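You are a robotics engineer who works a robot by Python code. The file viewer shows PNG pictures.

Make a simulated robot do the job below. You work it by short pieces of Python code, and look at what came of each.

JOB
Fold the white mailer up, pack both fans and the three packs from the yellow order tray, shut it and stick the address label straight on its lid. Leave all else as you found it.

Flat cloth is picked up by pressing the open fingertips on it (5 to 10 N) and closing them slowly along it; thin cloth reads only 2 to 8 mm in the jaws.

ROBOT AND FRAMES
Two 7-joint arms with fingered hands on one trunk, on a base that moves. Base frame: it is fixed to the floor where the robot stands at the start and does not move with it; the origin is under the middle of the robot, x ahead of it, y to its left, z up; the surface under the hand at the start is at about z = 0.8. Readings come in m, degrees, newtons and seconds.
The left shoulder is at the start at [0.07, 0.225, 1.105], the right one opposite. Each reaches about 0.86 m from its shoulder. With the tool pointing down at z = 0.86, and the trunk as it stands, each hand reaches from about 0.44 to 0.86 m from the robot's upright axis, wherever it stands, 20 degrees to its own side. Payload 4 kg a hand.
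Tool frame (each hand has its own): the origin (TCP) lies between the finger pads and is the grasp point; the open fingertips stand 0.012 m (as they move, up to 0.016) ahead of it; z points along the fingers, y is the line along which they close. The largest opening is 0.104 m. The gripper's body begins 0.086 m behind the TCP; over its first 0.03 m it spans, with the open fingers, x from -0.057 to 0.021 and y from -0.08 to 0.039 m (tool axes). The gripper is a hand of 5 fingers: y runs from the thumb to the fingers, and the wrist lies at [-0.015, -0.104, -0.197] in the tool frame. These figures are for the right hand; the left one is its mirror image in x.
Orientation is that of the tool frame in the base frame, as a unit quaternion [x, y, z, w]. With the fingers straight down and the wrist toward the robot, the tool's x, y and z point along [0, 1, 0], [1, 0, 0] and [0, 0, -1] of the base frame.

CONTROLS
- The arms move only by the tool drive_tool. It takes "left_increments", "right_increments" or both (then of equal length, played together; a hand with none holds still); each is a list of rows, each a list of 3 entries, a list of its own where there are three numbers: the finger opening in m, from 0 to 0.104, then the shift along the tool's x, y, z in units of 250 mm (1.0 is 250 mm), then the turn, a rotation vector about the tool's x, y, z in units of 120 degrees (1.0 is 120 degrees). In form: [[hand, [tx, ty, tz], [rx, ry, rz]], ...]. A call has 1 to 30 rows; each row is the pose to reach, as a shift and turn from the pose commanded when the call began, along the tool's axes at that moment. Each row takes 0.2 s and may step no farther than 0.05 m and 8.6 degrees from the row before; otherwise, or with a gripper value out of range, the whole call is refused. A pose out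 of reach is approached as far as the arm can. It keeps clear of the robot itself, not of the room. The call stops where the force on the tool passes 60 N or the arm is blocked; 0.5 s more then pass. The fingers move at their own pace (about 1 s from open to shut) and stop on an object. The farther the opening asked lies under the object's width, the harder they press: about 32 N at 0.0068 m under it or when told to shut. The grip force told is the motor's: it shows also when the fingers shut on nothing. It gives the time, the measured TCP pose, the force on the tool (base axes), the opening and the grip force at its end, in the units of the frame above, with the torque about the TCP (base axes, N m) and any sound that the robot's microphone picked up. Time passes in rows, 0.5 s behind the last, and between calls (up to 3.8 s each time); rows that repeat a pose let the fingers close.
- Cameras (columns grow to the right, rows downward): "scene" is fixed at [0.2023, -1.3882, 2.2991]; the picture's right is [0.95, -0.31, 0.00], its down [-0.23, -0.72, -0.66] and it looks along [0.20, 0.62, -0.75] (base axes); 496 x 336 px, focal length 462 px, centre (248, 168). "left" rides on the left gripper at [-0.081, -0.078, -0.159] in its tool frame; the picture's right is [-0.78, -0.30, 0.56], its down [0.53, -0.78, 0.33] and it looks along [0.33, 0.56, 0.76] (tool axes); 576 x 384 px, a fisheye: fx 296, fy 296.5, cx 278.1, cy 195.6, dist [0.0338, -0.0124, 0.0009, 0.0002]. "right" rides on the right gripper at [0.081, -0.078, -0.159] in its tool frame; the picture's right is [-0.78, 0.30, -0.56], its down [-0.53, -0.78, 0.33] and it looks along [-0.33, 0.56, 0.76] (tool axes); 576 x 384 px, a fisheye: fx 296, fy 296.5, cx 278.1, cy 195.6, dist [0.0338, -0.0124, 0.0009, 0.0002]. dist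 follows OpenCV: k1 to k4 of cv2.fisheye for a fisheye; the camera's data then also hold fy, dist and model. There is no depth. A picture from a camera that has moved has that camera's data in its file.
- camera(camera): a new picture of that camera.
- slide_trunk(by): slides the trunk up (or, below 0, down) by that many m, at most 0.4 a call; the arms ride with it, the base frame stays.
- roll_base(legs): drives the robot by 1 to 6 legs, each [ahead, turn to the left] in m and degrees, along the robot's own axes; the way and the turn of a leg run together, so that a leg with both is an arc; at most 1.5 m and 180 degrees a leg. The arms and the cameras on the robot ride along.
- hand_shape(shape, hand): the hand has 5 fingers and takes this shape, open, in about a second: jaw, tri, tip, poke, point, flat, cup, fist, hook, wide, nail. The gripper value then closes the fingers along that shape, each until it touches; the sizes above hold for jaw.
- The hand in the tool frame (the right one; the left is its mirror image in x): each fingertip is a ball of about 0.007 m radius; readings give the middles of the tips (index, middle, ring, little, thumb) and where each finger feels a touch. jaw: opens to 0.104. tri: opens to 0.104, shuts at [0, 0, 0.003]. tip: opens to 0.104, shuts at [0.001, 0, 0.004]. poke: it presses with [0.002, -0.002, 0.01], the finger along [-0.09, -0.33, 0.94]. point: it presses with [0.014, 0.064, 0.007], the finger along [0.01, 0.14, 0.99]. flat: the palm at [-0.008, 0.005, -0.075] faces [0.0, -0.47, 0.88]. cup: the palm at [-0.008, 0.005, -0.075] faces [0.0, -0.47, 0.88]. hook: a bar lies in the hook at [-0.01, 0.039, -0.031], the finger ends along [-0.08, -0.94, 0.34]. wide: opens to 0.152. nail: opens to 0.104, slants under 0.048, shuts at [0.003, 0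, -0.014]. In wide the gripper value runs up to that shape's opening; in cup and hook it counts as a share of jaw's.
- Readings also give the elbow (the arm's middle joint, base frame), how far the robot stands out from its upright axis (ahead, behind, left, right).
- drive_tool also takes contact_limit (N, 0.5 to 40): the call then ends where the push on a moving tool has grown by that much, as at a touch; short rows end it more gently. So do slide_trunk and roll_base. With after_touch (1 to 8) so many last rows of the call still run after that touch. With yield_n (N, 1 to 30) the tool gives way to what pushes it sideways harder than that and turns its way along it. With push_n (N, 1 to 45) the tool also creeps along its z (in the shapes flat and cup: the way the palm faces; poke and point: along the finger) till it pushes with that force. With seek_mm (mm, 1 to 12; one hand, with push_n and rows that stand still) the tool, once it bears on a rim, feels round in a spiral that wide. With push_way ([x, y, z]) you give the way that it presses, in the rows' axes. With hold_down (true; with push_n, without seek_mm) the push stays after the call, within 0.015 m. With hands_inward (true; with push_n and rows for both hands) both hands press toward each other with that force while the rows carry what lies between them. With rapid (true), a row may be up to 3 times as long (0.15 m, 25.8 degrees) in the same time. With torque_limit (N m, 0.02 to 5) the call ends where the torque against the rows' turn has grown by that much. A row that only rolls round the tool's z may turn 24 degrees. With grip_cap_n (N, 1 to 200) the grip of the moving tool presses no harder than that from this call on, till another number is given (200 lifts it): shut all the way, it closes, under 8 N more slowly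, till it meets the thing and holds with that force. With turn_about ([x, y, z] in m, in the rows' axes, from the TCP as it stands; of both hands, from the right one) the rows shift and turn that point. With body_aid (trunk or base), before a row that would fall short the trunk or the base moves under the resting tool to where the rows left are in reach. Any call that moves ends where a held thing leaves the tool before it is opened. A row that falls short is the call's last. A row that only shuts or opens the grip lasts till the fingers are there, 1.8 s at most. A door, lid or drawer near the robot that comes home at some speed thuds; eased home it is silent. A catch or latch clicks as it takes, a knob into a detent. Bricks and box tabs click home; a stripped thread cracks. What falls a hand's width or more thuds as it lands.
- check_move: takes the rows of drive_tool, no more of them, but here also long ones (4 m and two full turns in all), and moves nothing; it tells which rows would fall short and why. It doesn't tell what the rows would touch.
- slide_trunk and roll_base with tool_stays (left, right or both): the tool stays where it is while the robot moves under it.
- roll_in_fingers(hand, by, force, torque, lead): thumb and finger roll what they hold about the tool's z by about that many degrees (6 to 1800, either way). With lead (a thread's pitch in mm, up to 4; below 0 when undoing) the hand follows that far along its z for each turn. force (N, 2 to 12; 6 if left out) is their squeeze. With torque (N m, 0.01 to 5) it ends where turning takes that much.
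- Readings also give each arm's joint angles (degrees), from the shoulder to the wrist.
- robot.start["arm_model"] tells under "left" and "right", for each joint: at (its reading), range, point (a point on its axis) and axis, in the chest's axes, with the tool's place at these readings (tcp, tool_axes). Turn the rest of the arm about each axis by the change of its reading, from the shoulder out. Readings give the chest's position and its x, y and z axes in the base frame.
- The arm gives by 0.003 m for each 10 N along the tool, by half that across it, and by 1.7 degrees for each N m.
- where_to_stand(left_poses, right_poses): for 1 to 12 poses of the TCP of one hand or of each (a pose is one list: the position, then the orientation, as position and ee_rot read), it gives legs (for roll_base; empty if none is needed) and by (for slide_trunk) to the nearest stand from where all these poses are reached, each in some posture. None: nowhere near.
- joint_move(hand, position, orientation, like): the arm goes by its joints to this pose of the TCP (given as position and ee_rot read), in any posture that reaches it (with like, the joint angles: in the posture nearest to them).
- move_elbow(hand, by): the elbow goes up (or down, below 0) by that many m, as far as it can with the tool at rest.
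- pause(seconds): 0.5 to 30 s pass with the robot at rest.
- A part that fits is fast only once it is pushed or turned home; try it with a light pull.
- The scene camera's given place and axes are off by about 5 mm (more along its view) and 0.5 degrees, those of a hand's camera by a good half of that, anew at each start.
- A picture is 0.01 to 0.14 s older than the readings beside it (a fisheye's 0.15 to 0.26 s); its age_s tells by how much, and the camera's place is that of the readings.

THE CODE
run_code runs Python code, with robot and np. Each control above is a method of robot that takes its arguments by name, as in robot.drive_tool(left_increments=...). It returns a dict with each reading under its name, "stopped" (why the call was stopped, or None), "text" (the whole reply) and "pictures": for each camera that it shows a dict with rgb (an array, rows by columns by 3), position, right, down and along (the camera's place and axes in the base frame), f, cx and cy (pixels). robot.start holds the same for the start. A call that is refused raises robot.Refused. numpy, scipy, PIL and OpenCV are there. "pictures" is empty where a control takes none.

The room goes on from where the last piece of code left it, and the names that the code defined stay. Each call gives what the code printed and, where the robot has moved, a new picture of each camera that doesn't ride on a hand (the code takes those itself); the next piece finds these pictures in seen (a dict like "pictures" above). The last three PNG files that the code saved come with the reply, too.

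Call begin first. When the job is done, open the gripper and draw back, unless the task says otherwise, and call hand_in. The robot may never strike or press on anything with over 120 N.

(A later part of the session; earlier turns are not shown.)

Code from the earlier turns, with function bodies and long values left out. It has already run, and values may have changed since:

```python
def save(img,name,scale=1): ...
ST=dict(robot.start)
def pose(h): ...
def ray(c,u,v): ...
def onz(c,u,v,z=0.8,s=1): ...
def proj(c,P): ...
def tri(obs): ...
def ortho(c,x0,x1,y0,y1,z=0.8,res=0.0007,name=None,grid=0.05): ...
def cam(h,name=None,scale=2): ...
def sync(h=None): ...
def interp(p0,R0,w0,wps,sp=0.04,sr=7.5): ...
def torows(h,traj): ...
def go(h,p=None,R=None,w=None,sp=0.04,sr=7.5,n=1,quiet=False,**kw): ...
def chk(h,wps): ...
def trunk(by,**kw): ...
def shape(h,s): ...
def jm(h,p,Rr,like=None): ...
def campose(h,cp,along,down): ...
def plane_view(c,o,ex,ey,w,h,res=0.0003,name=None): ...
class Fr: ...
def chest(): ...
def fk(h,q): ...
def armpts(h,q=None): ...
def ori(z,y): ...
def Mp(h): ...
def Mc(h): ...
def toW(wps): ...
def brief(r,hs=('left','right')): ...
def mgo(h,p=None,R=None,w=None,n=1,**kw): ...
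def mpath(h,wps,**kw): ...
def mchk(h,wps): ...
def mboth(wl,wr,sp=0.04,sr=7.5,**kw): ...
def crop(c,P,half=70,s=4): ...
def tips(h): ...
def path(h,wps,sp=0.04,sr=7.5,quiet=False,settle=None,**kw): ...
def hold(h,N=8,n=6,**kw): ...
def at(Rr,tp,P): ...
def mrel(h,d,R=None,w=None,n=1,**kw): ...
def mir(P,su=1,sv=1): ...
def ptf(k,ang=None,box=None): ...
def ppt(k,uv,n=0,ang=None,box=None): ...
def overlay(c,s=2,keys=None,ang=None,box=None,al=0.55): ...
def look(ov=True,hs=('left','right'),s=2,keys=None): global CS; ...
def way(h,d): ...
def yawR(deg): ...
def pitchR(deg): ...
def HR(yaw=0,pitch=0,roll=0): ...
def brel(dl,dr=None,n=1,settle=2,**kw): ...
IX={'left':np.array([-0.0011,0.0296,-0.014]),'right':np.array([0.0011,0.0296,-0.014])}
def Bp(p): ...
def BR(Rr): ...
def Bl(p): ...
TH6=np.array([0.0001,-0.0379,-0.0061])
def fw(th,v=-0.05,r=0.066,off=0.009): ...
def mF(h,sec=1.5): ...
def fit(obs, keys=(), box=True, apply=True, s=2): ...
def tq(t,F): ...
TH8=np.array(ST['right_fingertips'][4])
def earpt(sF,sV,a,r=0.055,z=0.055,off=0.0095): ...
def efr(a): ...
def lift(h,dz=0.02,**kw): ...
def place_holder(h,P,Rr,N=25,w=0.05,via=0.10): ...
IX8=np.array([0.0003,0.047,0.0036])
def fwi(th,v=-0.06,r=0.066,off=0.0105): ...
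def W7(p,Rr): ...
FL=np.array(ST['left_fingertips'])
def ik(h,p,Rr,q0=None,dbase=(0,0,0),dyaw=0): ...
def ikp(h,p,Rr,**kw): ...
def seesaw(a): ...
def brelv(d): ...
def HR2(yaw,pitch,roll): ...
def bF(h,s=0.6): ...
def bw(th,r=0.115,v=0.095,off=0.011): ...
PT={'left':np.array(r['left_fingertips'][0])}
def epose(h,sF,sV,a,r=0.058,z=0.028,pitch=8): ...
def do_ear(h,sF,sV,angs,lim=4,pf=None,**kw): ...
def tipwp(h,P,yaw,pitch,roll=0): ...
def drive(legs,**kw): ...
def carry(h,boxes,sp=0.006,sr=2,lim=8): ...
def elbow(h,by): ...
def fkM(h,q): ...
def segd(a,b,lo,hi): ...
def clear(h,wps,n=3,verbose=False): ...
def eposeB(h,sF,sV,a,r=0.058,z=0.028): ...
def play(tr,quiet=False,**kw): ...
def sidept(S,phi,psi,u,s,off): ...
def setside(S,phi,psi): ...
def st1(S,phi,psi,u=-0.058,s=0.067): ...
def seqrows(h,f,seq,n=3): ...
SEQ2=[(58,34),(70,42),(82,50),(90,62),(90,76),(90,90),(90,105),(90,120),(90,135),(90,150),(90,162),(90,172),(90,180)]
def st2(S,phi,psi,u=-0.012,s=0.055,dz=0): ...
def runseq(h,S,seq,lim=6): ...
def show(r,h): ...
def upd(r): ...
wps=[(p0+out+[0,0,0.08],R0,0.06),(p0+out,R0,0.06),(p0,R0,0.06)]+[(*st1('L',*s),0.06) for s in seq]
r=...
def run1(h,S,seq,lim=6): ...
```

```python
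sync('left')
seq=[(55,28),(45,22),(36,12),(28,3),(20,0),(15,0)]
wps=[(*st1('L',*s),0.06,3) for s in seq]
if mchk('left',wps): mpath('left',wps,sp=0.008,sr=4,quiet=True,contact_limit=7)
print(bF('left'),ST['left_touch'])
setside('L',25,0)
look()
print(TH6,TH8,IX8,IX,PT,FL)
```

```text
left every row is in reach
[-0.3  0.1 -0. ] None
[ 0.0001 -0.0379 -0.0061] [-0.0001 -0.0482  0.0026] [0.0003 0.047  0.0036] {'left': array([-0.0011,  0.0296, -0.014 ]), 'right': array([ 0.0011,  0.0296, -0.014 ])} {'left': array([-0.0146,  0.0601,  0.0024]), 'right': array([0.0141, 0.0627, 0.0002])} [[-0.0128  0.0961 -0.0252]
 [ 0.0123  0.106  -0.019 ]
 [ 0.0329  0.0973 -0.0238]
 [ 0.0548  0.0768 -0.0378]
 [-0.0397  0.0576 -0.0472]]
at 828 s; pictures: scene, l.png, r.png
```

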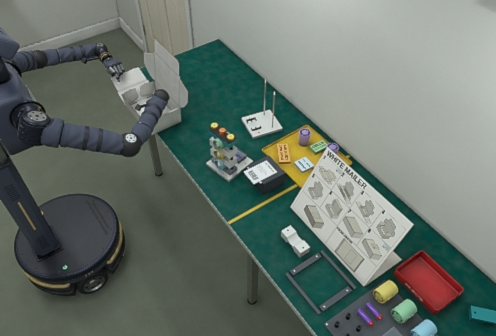

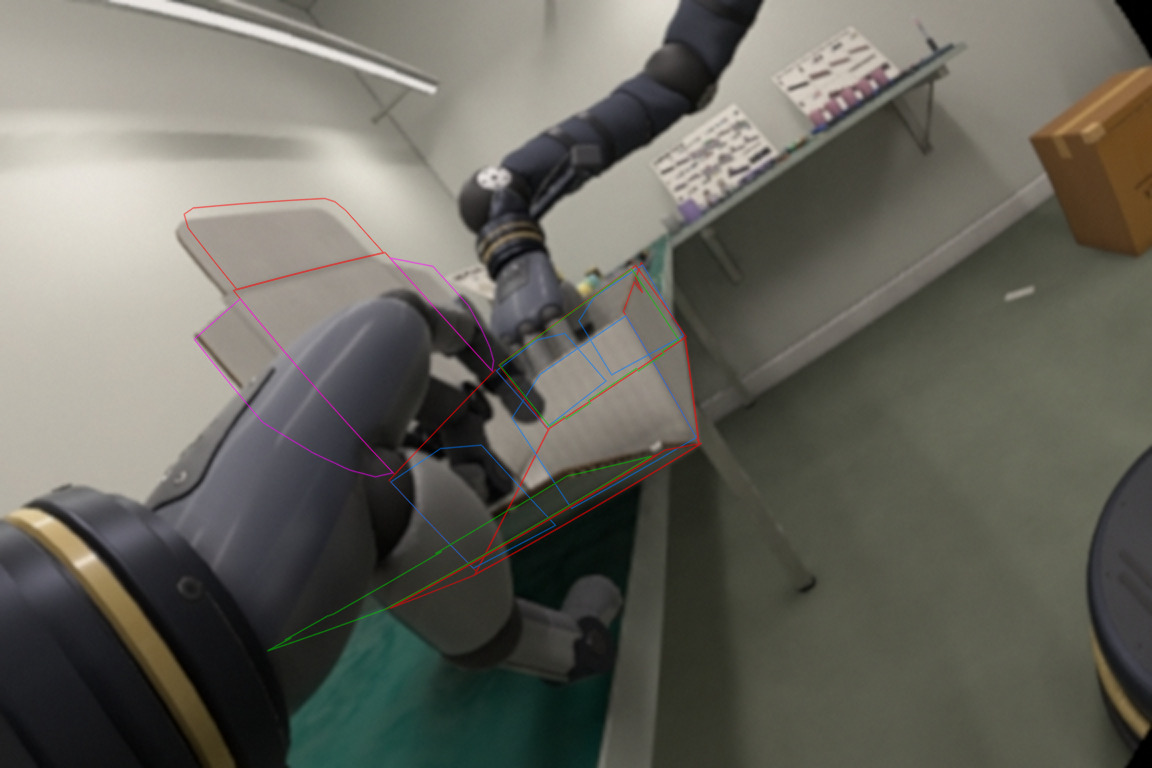

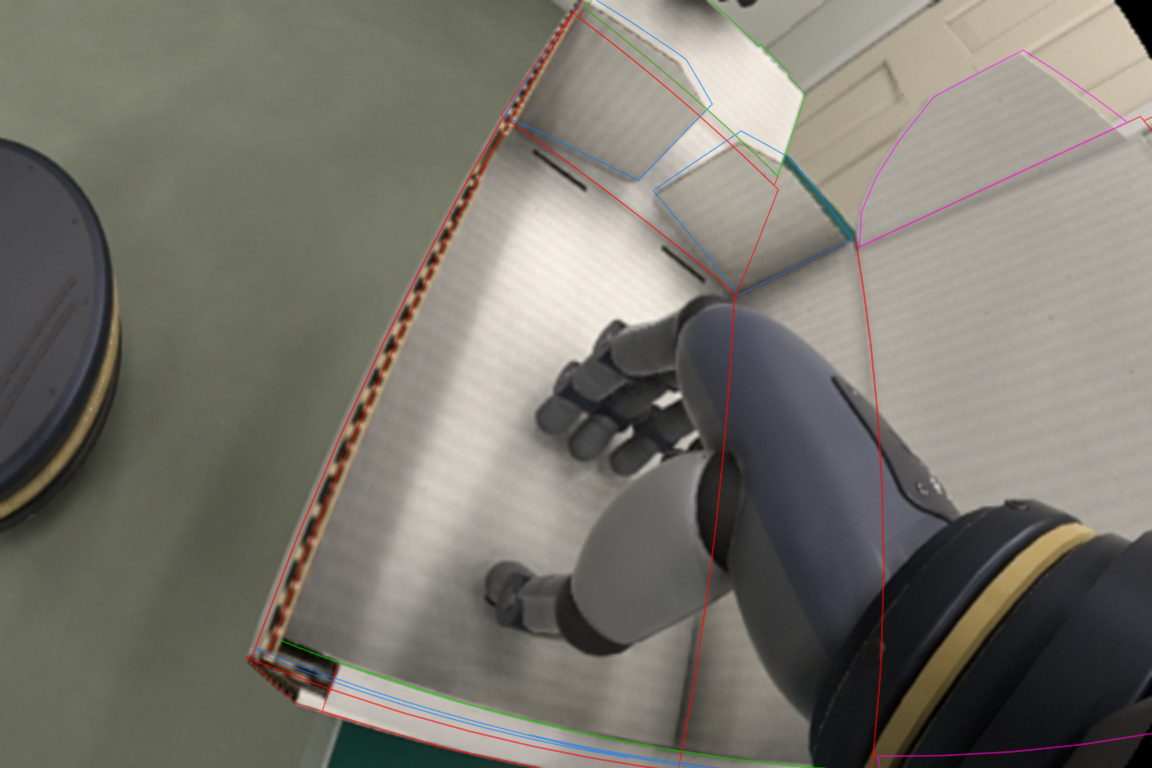

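```python
cl,cr=CS['left'],CS['right']
fit([(cr,'fL',(0.286,0.1845),(1023,52)),(cr,'fL',(0.309,0.1125),(1121,136)),(cl,'fL',(0.286,0.1845),(196,338)),(cl,'fL',(0.309,0.1125),(236,303))],keys=('lid','fL'),box=False)
print([Bl(ppt('fL',uv)) for uv in [(0.2,0.167),(0.228,0.1845),(0.286,0.1845)]])
p,Rr=Mc('left'); 
Rp=BR(HR(-25,45))
tp=IX8*0+np.array([0.0003,0.036,-0.005])
P=ppt('fL',(0.24,0.172),0.035)
print(Bl(P))
wps=[(p+[0,0.065,0.015],Rr,0.06),(p+[0,0.07,0.14],Rr,0.06),(at(Rp,tp,P+[-0.04,0.02,0.02]),Rp,0.06),(at(Rp,tp,P),Rp,0.06)]
q=None
for p_,R_,w in wps: q=ikp('left',p_,R_,q0=q)
if mchk('left',wps):
    mpath('left',wps[:1],sp=0.012,quiet=True,contact_limit=5); mpath('left',wps[1:],sp=0.025,sr=6,quiet=True)
print(ST['left_fingertips'],Bl(tips('left')[0]),Bl(tips('left')[4]))
look()
```

```text
box [-0.1439  0.0768  1.0544] {'lid': np.float64(-3.3), 'fL': np.float64(14.0)} res [ 2. -2.  9. -3. -2. -0. -1.  2.]
[array([0.0781, 0.1654, 0.1225]), array([0.0775, 0.1824, 0.1508]), array([0.0849, 0.1824, 0.2083])]
[0.0483 0.1618 0.1666]
   left [  45.   48.  -44.   53.  143.  -93. -100.] err 0mm 0deg elbow [-0.5   0.55  0.2 ] wrist [-0.2   0.6   0.13]
   left [ 52.  55. -41.  65. 146. -91. -85.] err 0mm 0deg elbow [-0.5   0.58  0.24] wrist [-0.2   0.6   0.26]
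   left [ 56.  65. -76. 122. 163.  31. -89.] err 0mm 0deg elbow [-0.54  0.61  0.27] wrist [-0.35  0.37  0.22]
   left [ 57.  57. -77. 112. 162.  29. -90.] err 0mm 0deg elbow [-0.5   0.58  0.25] wrist [-0.31  0.35  0.2 ]
left every row is in reach
[[0.0011, 0.0365, -0.005], [0.0091, -0.0042, -0.0472], [0.0252, -0.0068, -0.0544], [0.0365, -0.0082, -0.062], [0.0009, -0.0379, -0.0059]] [0.0498 0.1621 0.1663] [0.0015 0.1849 0.1144]
at 837 s; pictures: scene, l.png, r.png
```

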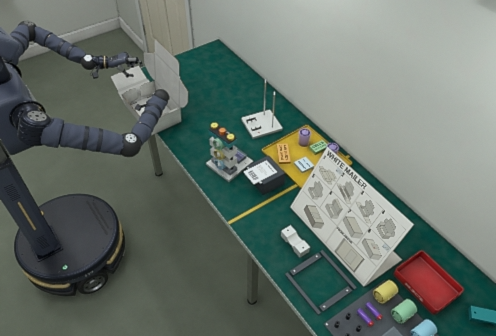

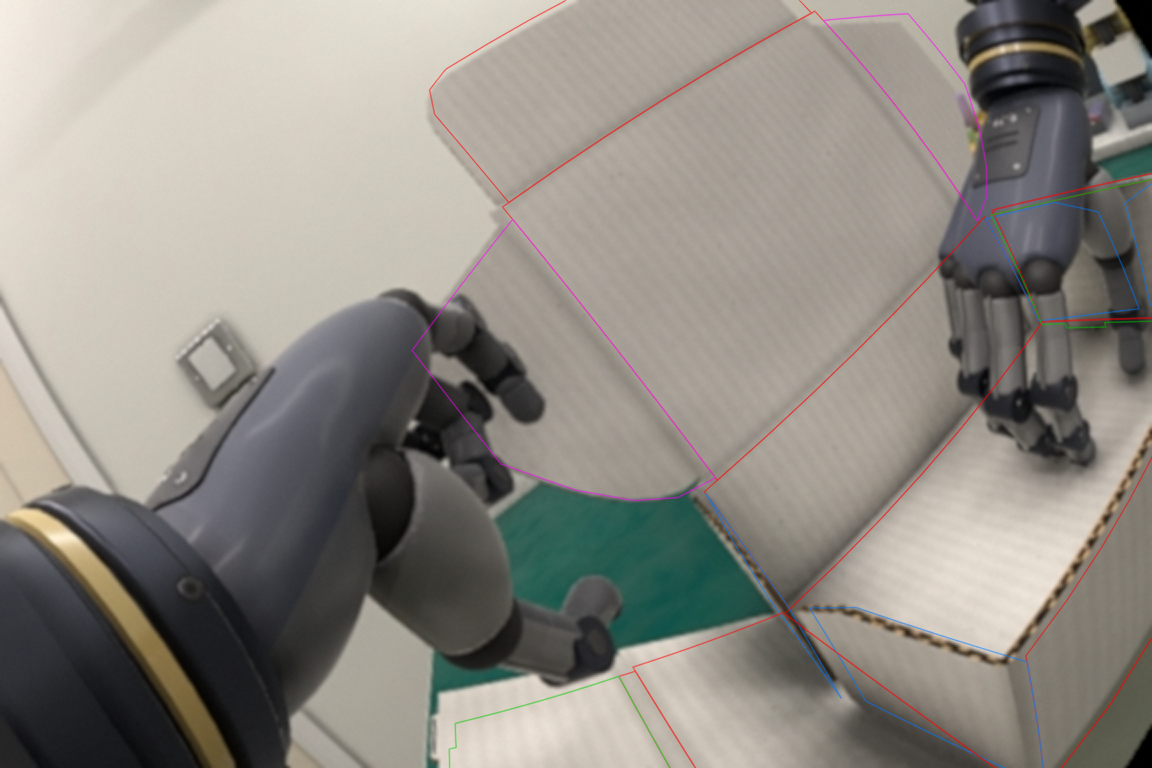

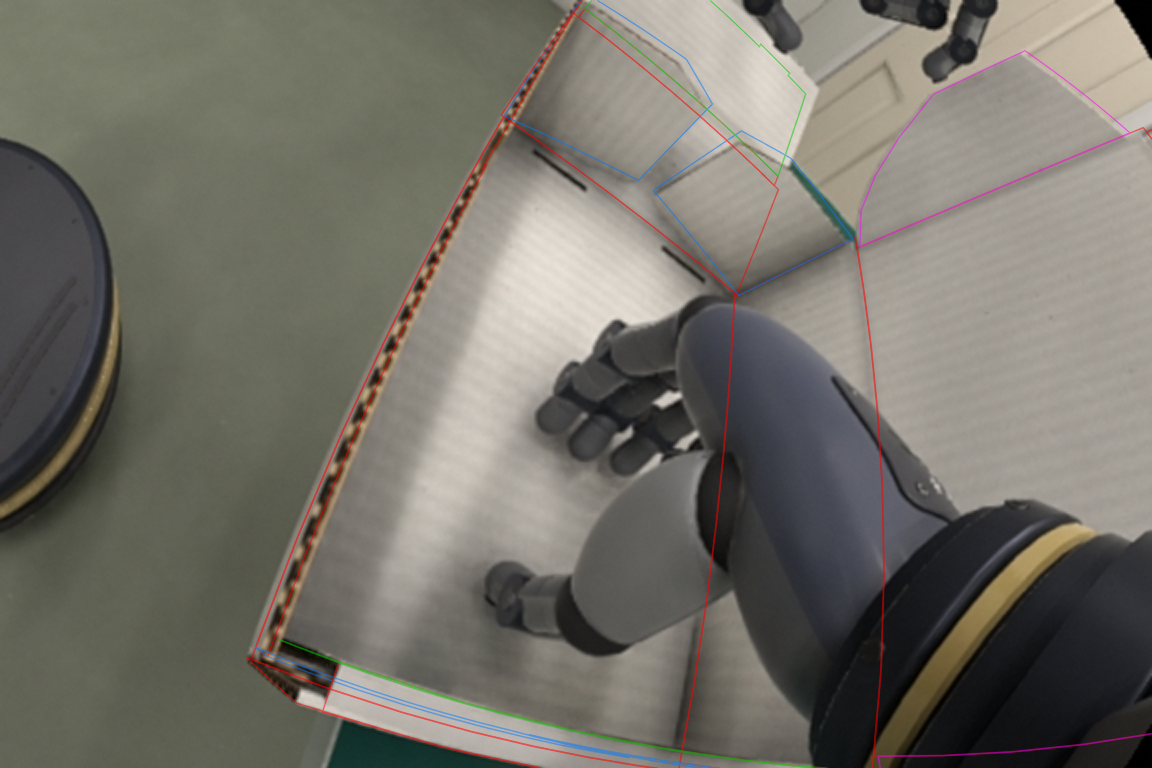

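```python
a=Bp([0.055,0.165,0.15]); b=Bp([0.108,0.168,0.147])
wps=[(at(Rp,tp,a),Rp,0.06),(at(Rp,tp,b),Rp,0.06)]
if mchk('left',wps):
    mpath('left',wps,sp=0.005,contact_limit=5)
    print(bF('left'),ST['left_touch'])
    c1=cam('right')
    mpath('left',[(at(Rp,tp,Bp([0.03,0.17,0.17])),Rp,0.06)],sp=0.015,quiet=True)
look()
save(overlay(c1),'x.png')
```

```text
left every row is in reach
t=840.3 stopped=None
  left pM=[-0.0593  0.2542  0.1172] FM=[-2.3  0.2  0. ] MM=[ 0.01 -0.01 -0.04] w=0.0602 g=0.1 q=[ 75  50 -99  97 145  26 -62]
  > left_touch: [[0.0014, 0.0405, 0.0007], -, -, -, -]
  > right_touch: [[0.0084, 0.0348, 0.0121], [-0.0065, 0.03, 0.0118], -, -, [0.0041, -0.0345, 0.0117]]
[-1.7  0.4 -0.3] [[0.0008, 0.0417, 0.0009], None, None, None, None]
at 843 s; pictures: scene, l.png, r.png, x.png
```

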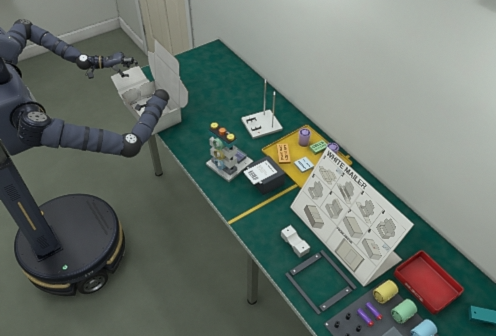

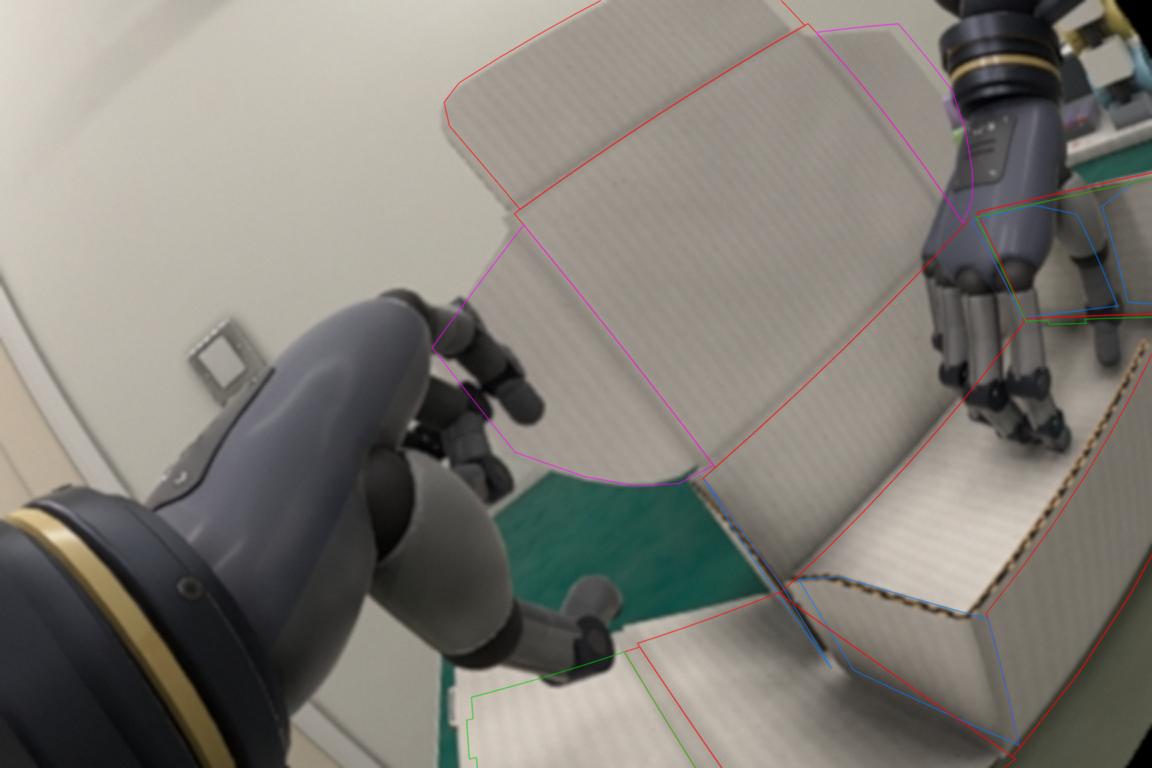

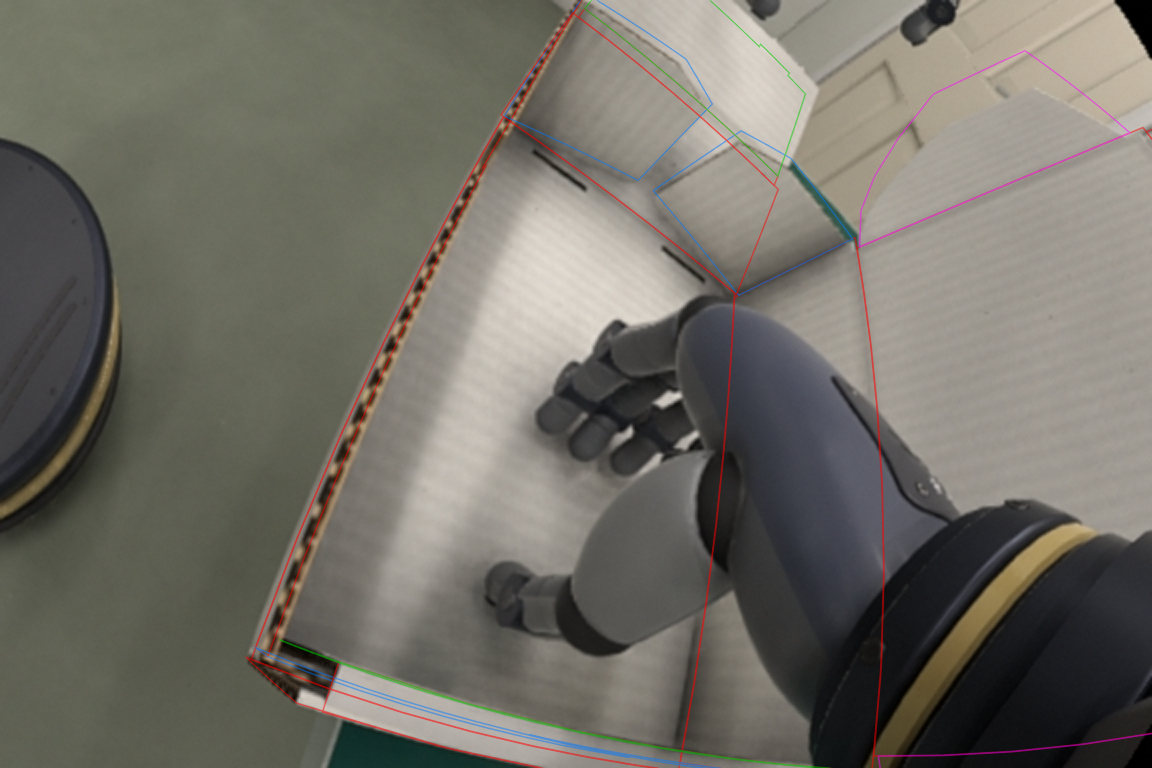

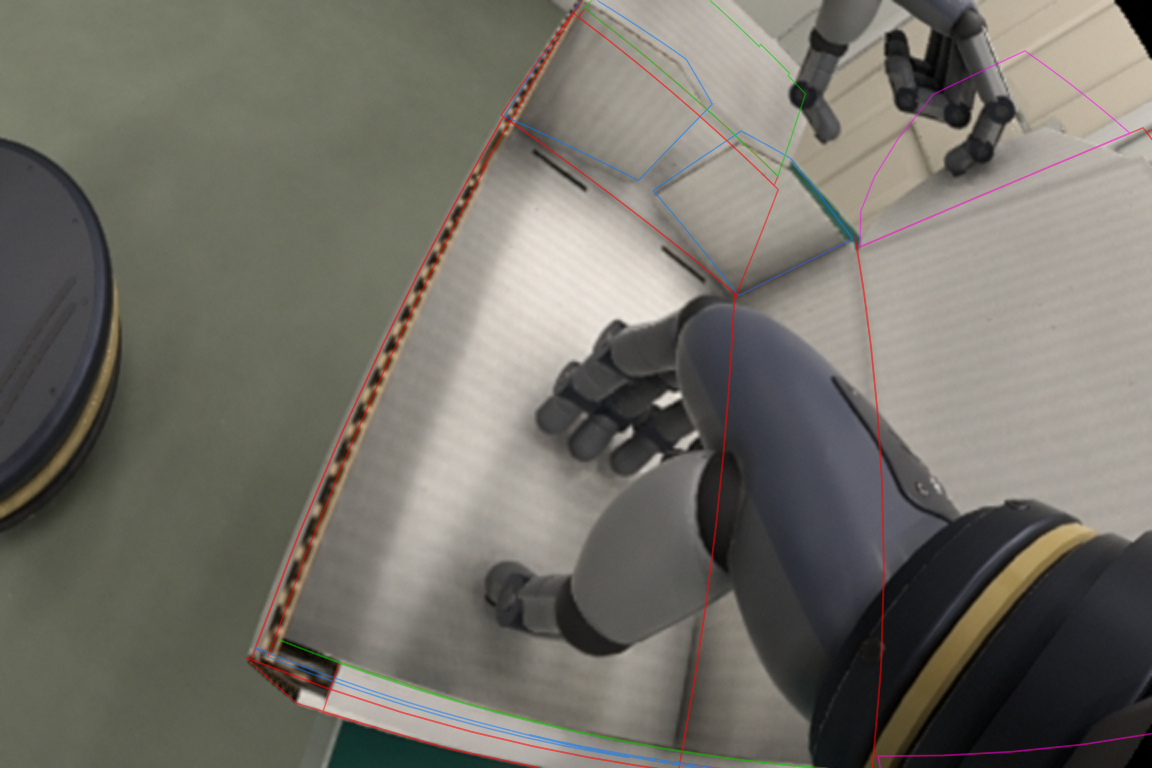

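```python
cr=CS['right']
fit([(cr,'fL',(0.286,0.1845),(1034,88)),(cr,'fL',(0.309,0.1125),(1124,135)),(cr,'iL',(0.0755,0.289),(818,89))],keys=('lid','fL','oL'),box=False)
p,Rr=st1('L',21,0)
wps=[(p+[0,0.07,0.13],Rr,0.06),(p+[0,0.06,0.015],Rr,0.06),(p,Rr,0.06)]
if mchk('left',wps):
    mpath('left',wps[:1],sp=0.025,sr=6,quiet=True); r=mpath('left',wps[1:],sp=0.012,contact_limit=4)
    if not r['stopped']:
        ok=run1('left','L',[(21,0),(30,4),(38,16),(46,26),(55,28),(62,28),(70,28)])
look()
```

```text
box [-0.1439  0.0768  1.0544] {'lid': np.float64(-3.7), 'fL': np.float64(-5.3), 'oL': np.float64(29.2)} res [ 4. -1.  6. -1. -0. -1.]
left every row is in reach
  dev left [ 0.0037 -0.0032  0.0027] 0.7 deg
t=854.7 stopped=None
  left pM=[-0.2049  0.3151  0.0709] FM=[ 0.4 -0.7 -0.8] MM=[-0.   -0.01  0.01] w=0.0604 g=0.0 q=[ 38  42 -33  65 133 -86 -91]
  > right_touch: [[0.0085, 0.0358, 0.0123], [-0.007, 0.0298, 0.0119], -, -, [0.004, -0.0355, 0.0103]]
(30, 4) [-0.1 -0.  -0.2] []
(38, 16) [ 0.   0.1 -0.1] []
(46, 26) [ 0.1  0.5 -0.7] [None, None, None, None, 1]
(55, 28) [-0.2  0.4 -0.8] [None, None, None, None, 1]
(62, 28) [ 0.1  0.9 -0.4] [None, None, None, None, 1]
(70, 28) [ 0.2  1.1 -0.6] [None, None, None, None, 1]
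at 867 s; pictures: scene, l.png, r.png
```

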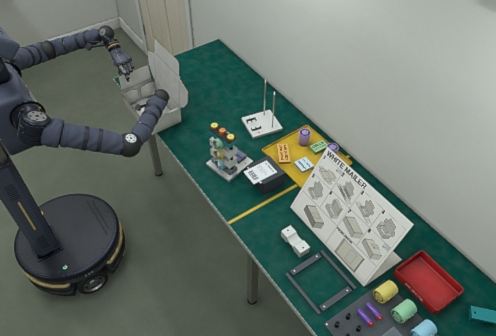

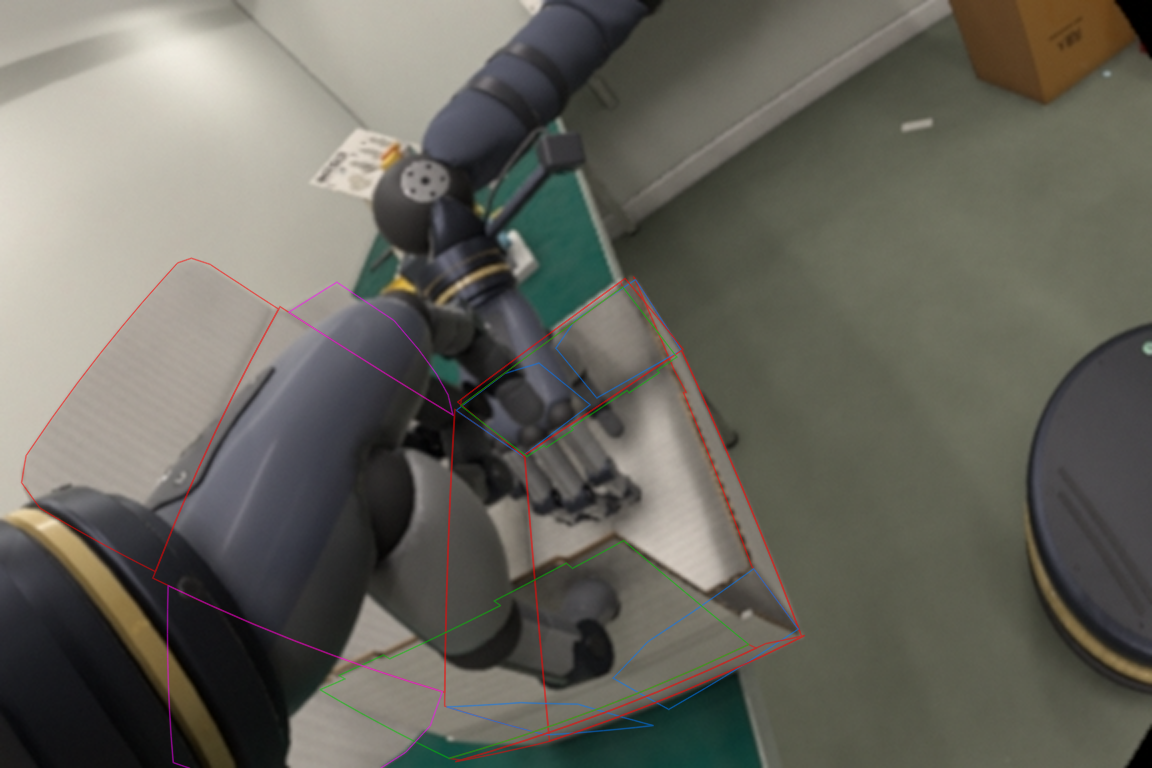

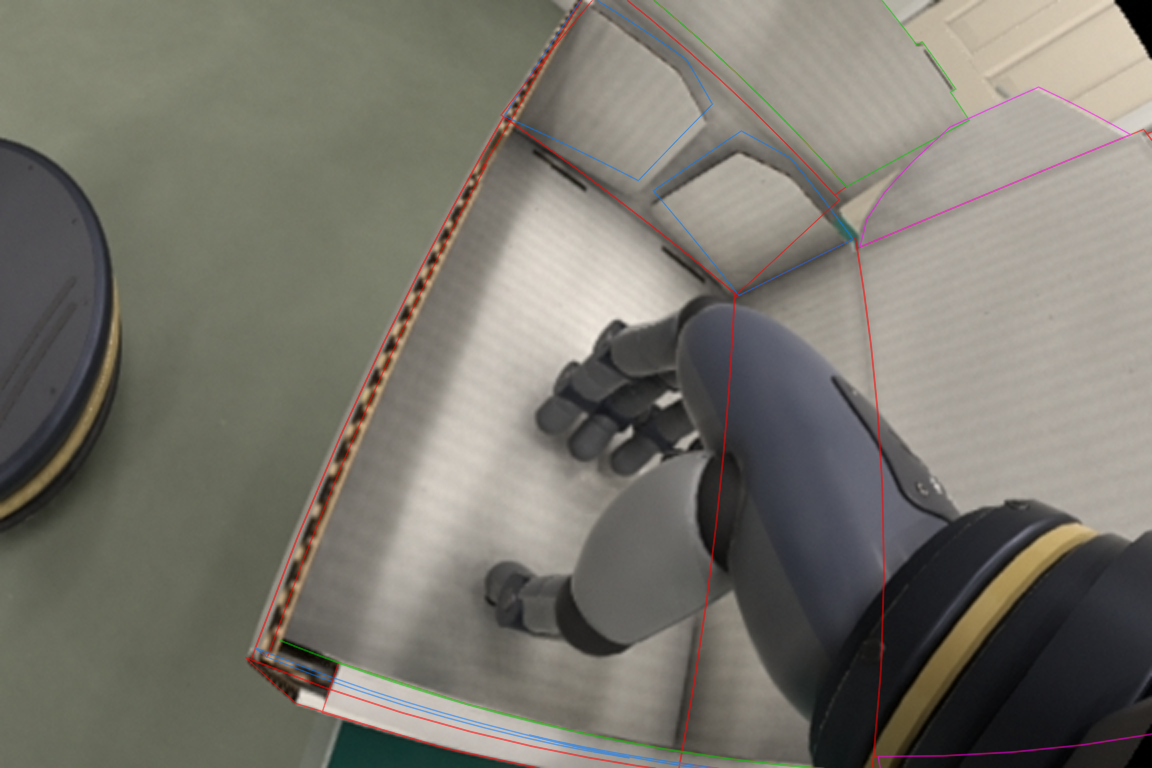

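```python
ok=run1('left','L',[(70,28),(80,32),(88,38),(90,52),(90,68),(90,82)])
look()
```

```text
(80, 32) [-0.1  0.7 -0.2] [None, None, None, None, 1]
(88, 38) [0.1 1.3 0.6] [None, None, None, None, 1]
(90, 52) [0.3 1.2 1. ] [None, None, None, None, 1]
(90, 68) [-0.1  0.9  1.5] [None, None, None, None, 1]
(90, 82) [-0.3  0.7  1.5] [None, None, None, None, 1]
at 878 s; pictures: scene, l.png, r.png
```

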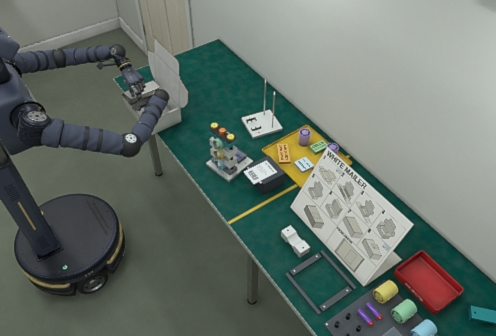

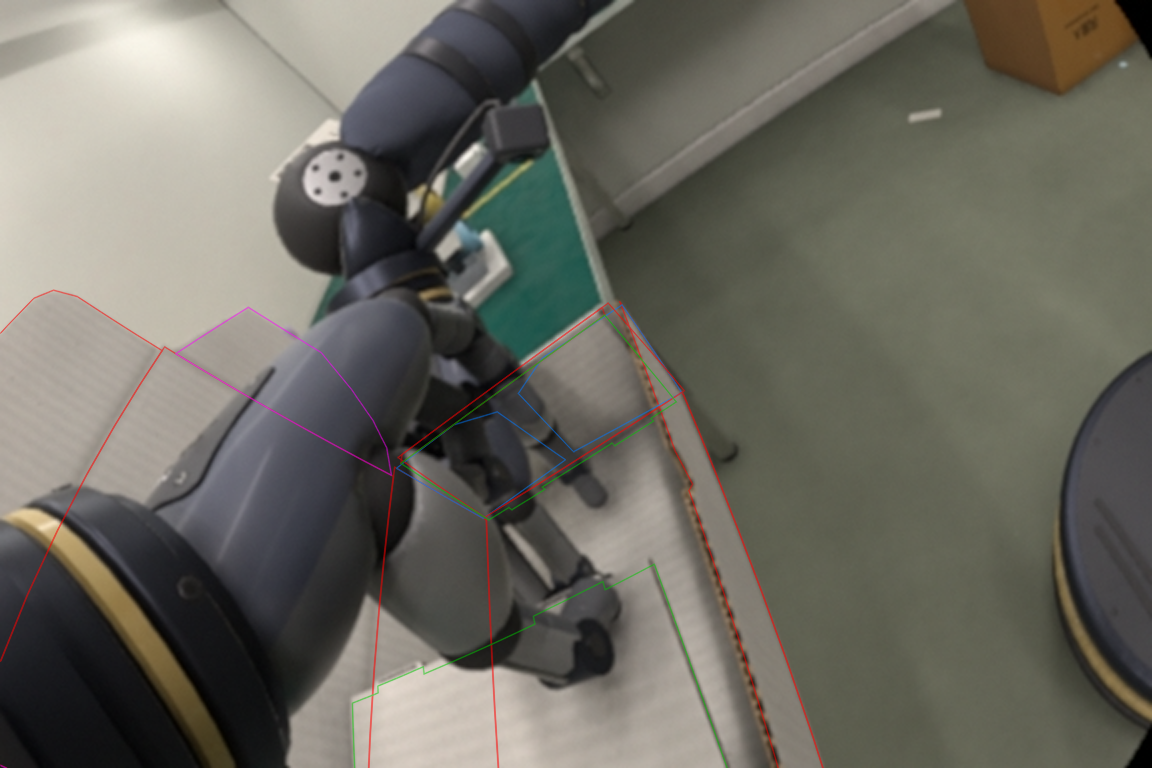

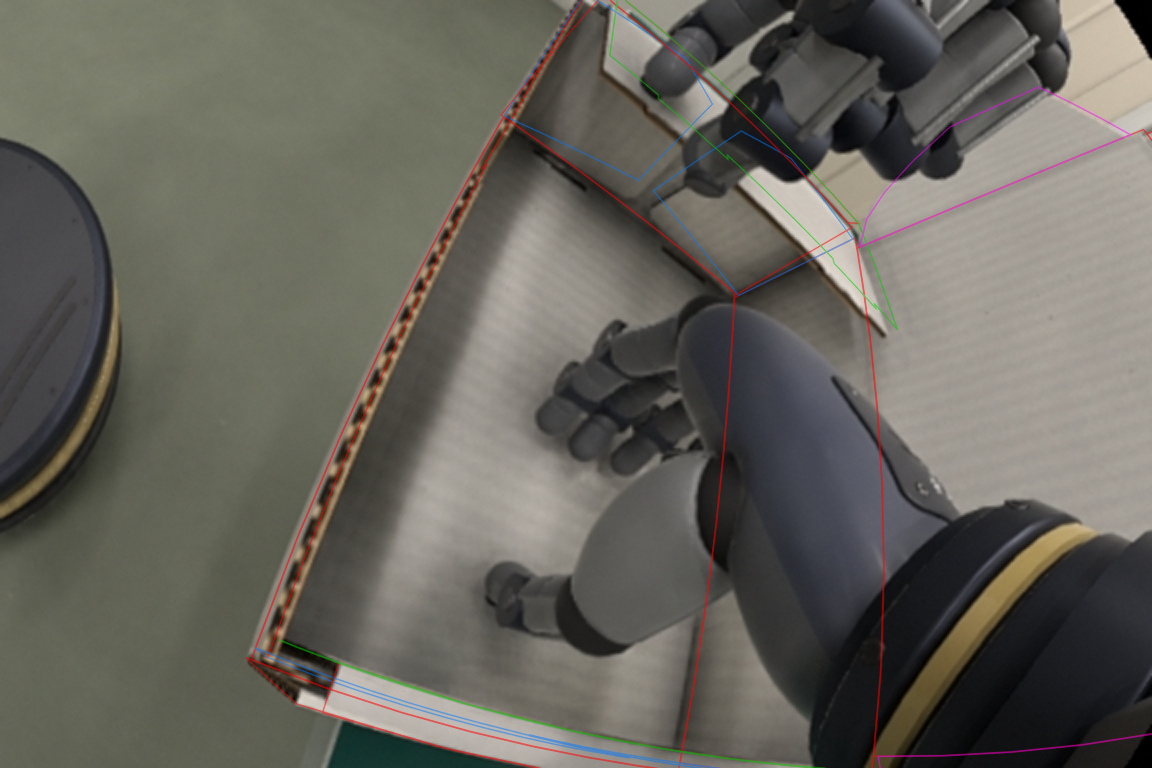

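```python
seq=[(90,60),(85,45),(72,35),(58,25),(48,15)]
wps=[(*st1('L',*s),0.06,3) for s in seq]
mpath('left',wps,sp=0.012,sr=4,quiet=True)
print(bF('left'),ST['left_touch'])
p,Rr=Mc('left')
mpath('left',[(p+[0,0.07,0.02],Rr,0.06)],sp=0.015,quiet=True,contact_limit=4)
shape('left','jaw')
p2,R2,w2=st2('L',*SEQ2[0]); print(Bl(p2),w2)
wps=[(p2+[0,0.05,0.01],R2,w2,5)]
print(mchk('left',wps+[(p2,R2,w2)]+[st2('L',*s) for s in SEQ2]))
mpath('left',wps,sp=0.015,sr=5,quiet=True)
setside('L',60,30)
look()
```

```text
[0.  0.  0.1] None
left jaw [[-0.005, 0.0583, 0.0037], [0.0106, 0.0531, 0.005], [0.0279, 0.0516, 0.0019], [0.0434, 0.0484, -0.0147], [-0.0011, -0.059, 0.0017]] 0.1005
[-0.012   0.2032  0.1217] 0.04230279276057132
left every row is in reach
True
at 889 s; pictures: scene, l.png, r.png
```

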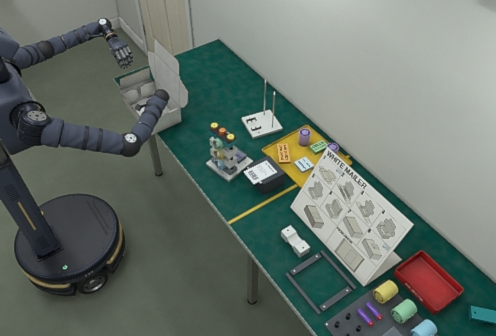

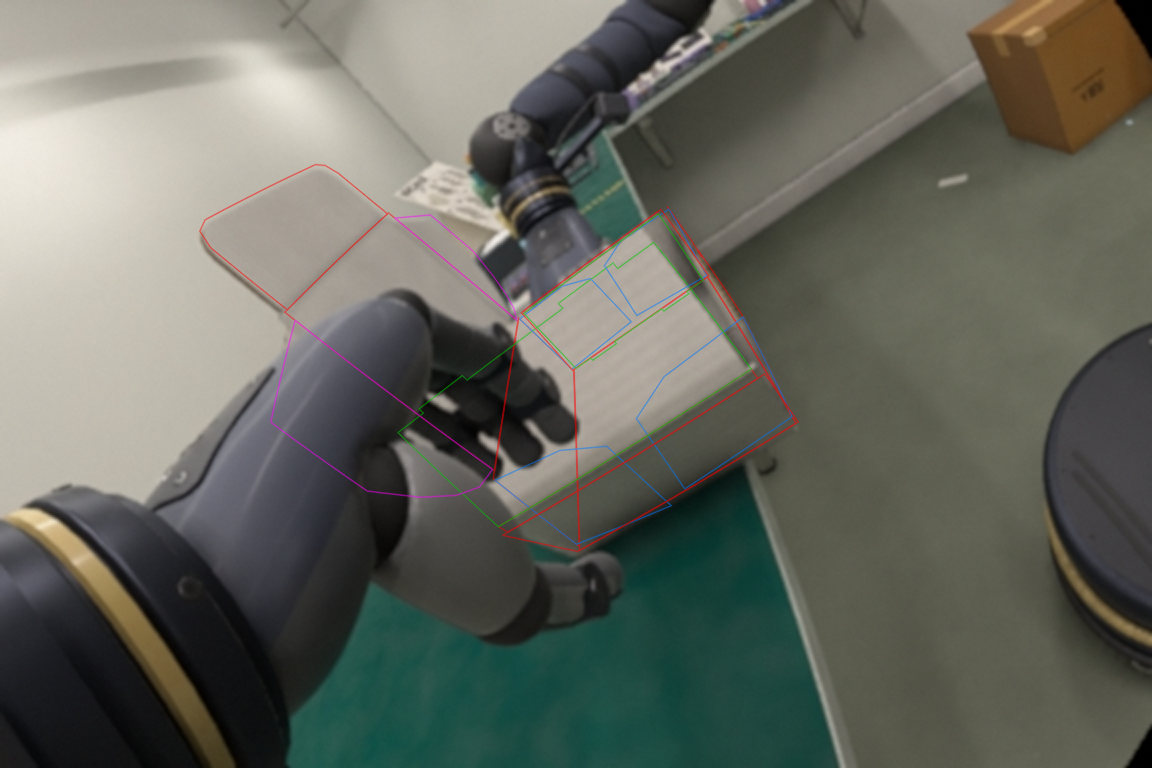

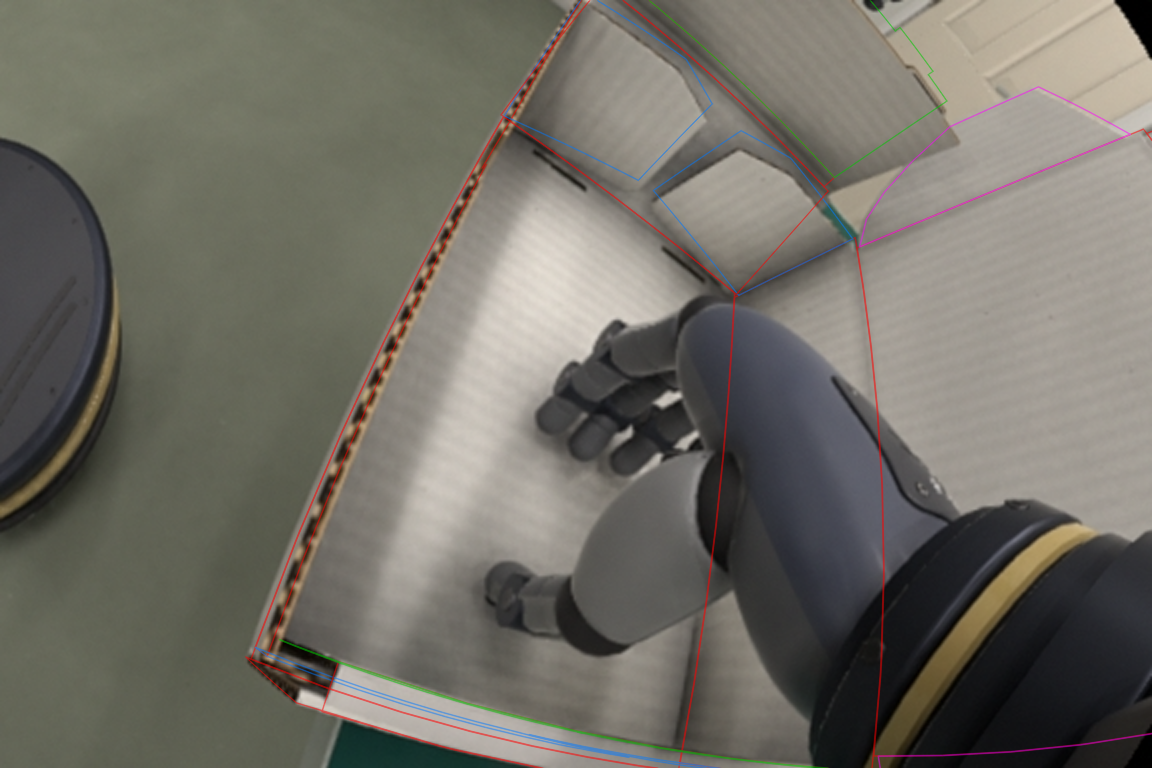

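```python
mpath('left',[(p2,R2,w2)],sp=0.01,quiet=True,contact_limit=4,grip_cap_n=12)
ok=runseq('left','L',SEQ2[:9])
look()
```

```text
(70, 42) [ 0.  -0.   0.3] 0.0574 0.0 [] []
(82, 50) [-0.2 -0.1  0.1] 0.0661 0.1 [1, None, None, None, None] []
(90, 62) [-0.4  0.7  1. ] 0.066 0.0 [None, 1, None, None, None] []
(90, 76) [-0.5  0.9  1.2] 0.066 0.1 [None, 1, None, None, None] []
(90, 90) [0.3 0.8 1.8] 0.0668 0.0 [None, 1, None, None, 1] []
(90, 105) [-0.1  0.2  1.6] 0.0656 0.1 [None, 1, None, None, None] []
(90, 120) [0.1 1.5 3.6] 0.0559 1.3 [1, 1, None, None, 1] []
(90, 135) [-0.2  1.5  3.4] 0.0481 0.9 [1, 1, None, None, 1] []
at 906 s; pictures: scene, l.png, r.png
```

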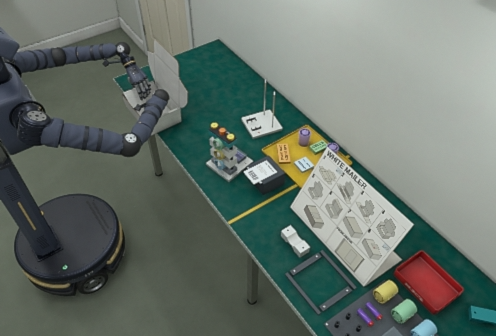

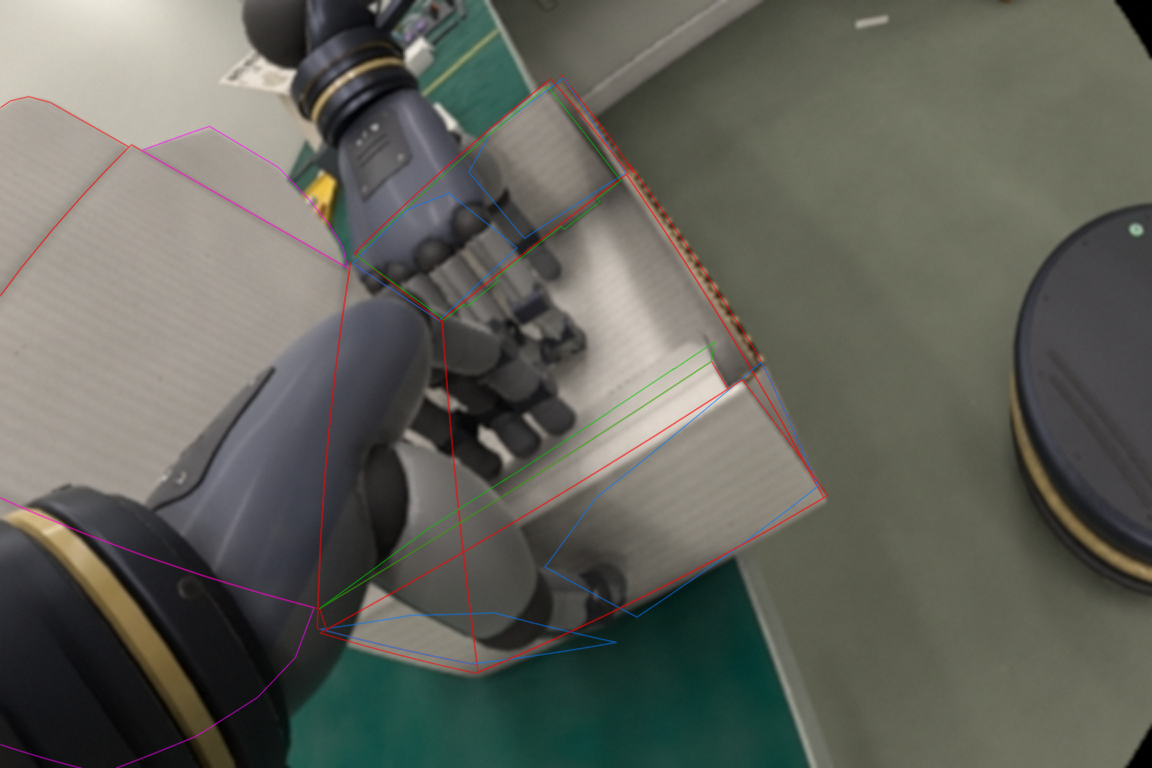

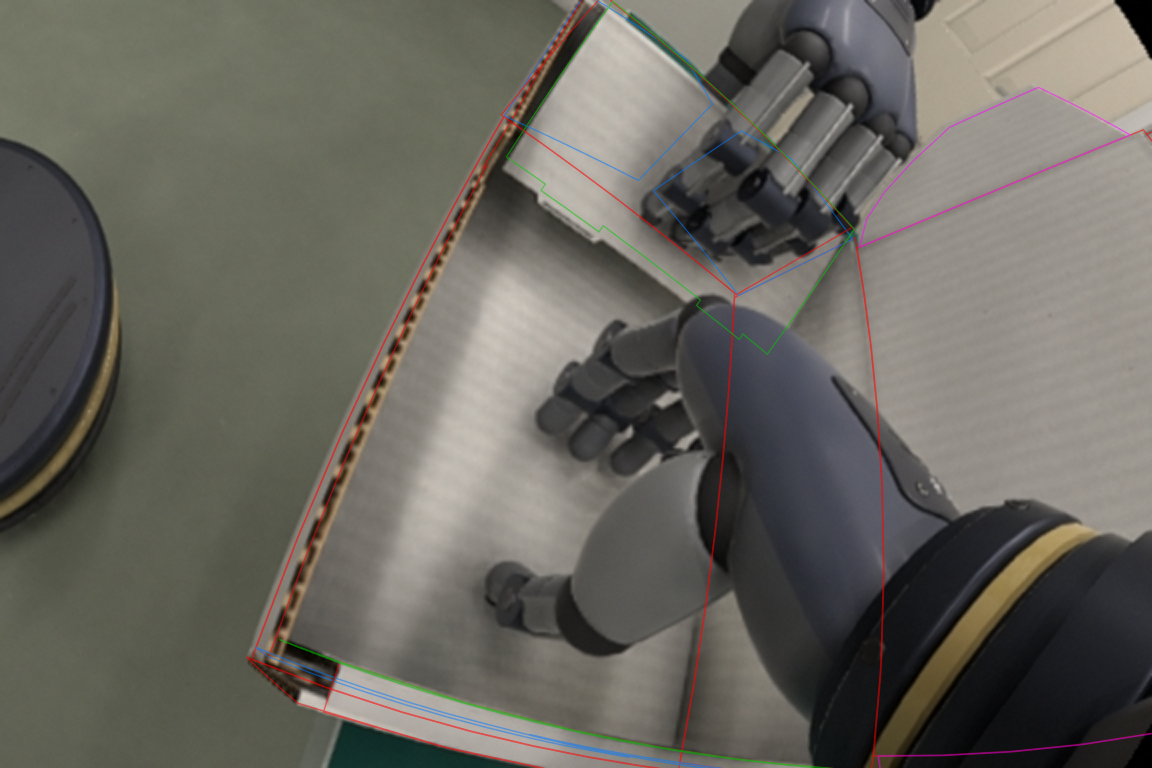

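```python
ok=runseq('left','L',SEQ2[8:])
print(ok)
look()
```

```text
(90, 150) [0.3 2.8 3.4] 0.0361 2.5 [1, 1, None, None, 1] []
(90, 162) [0.  3.7 2.9] 0.029 1.7 [1, None, None, None, 1] []
(90, 172) [0.3 2.1 1.5] 0.0231 2.2 [1, 1, None, None, 1] []
  dev left [ 0.0004 -0.0032  0.0027] 0.4 deg
(90, 180) [ 1.4 -1.1  4.3] 0.0223 11.8 [1, 1, None, None, 1] []
True
at 912 s; pictures: scene, l.png, r.png
```

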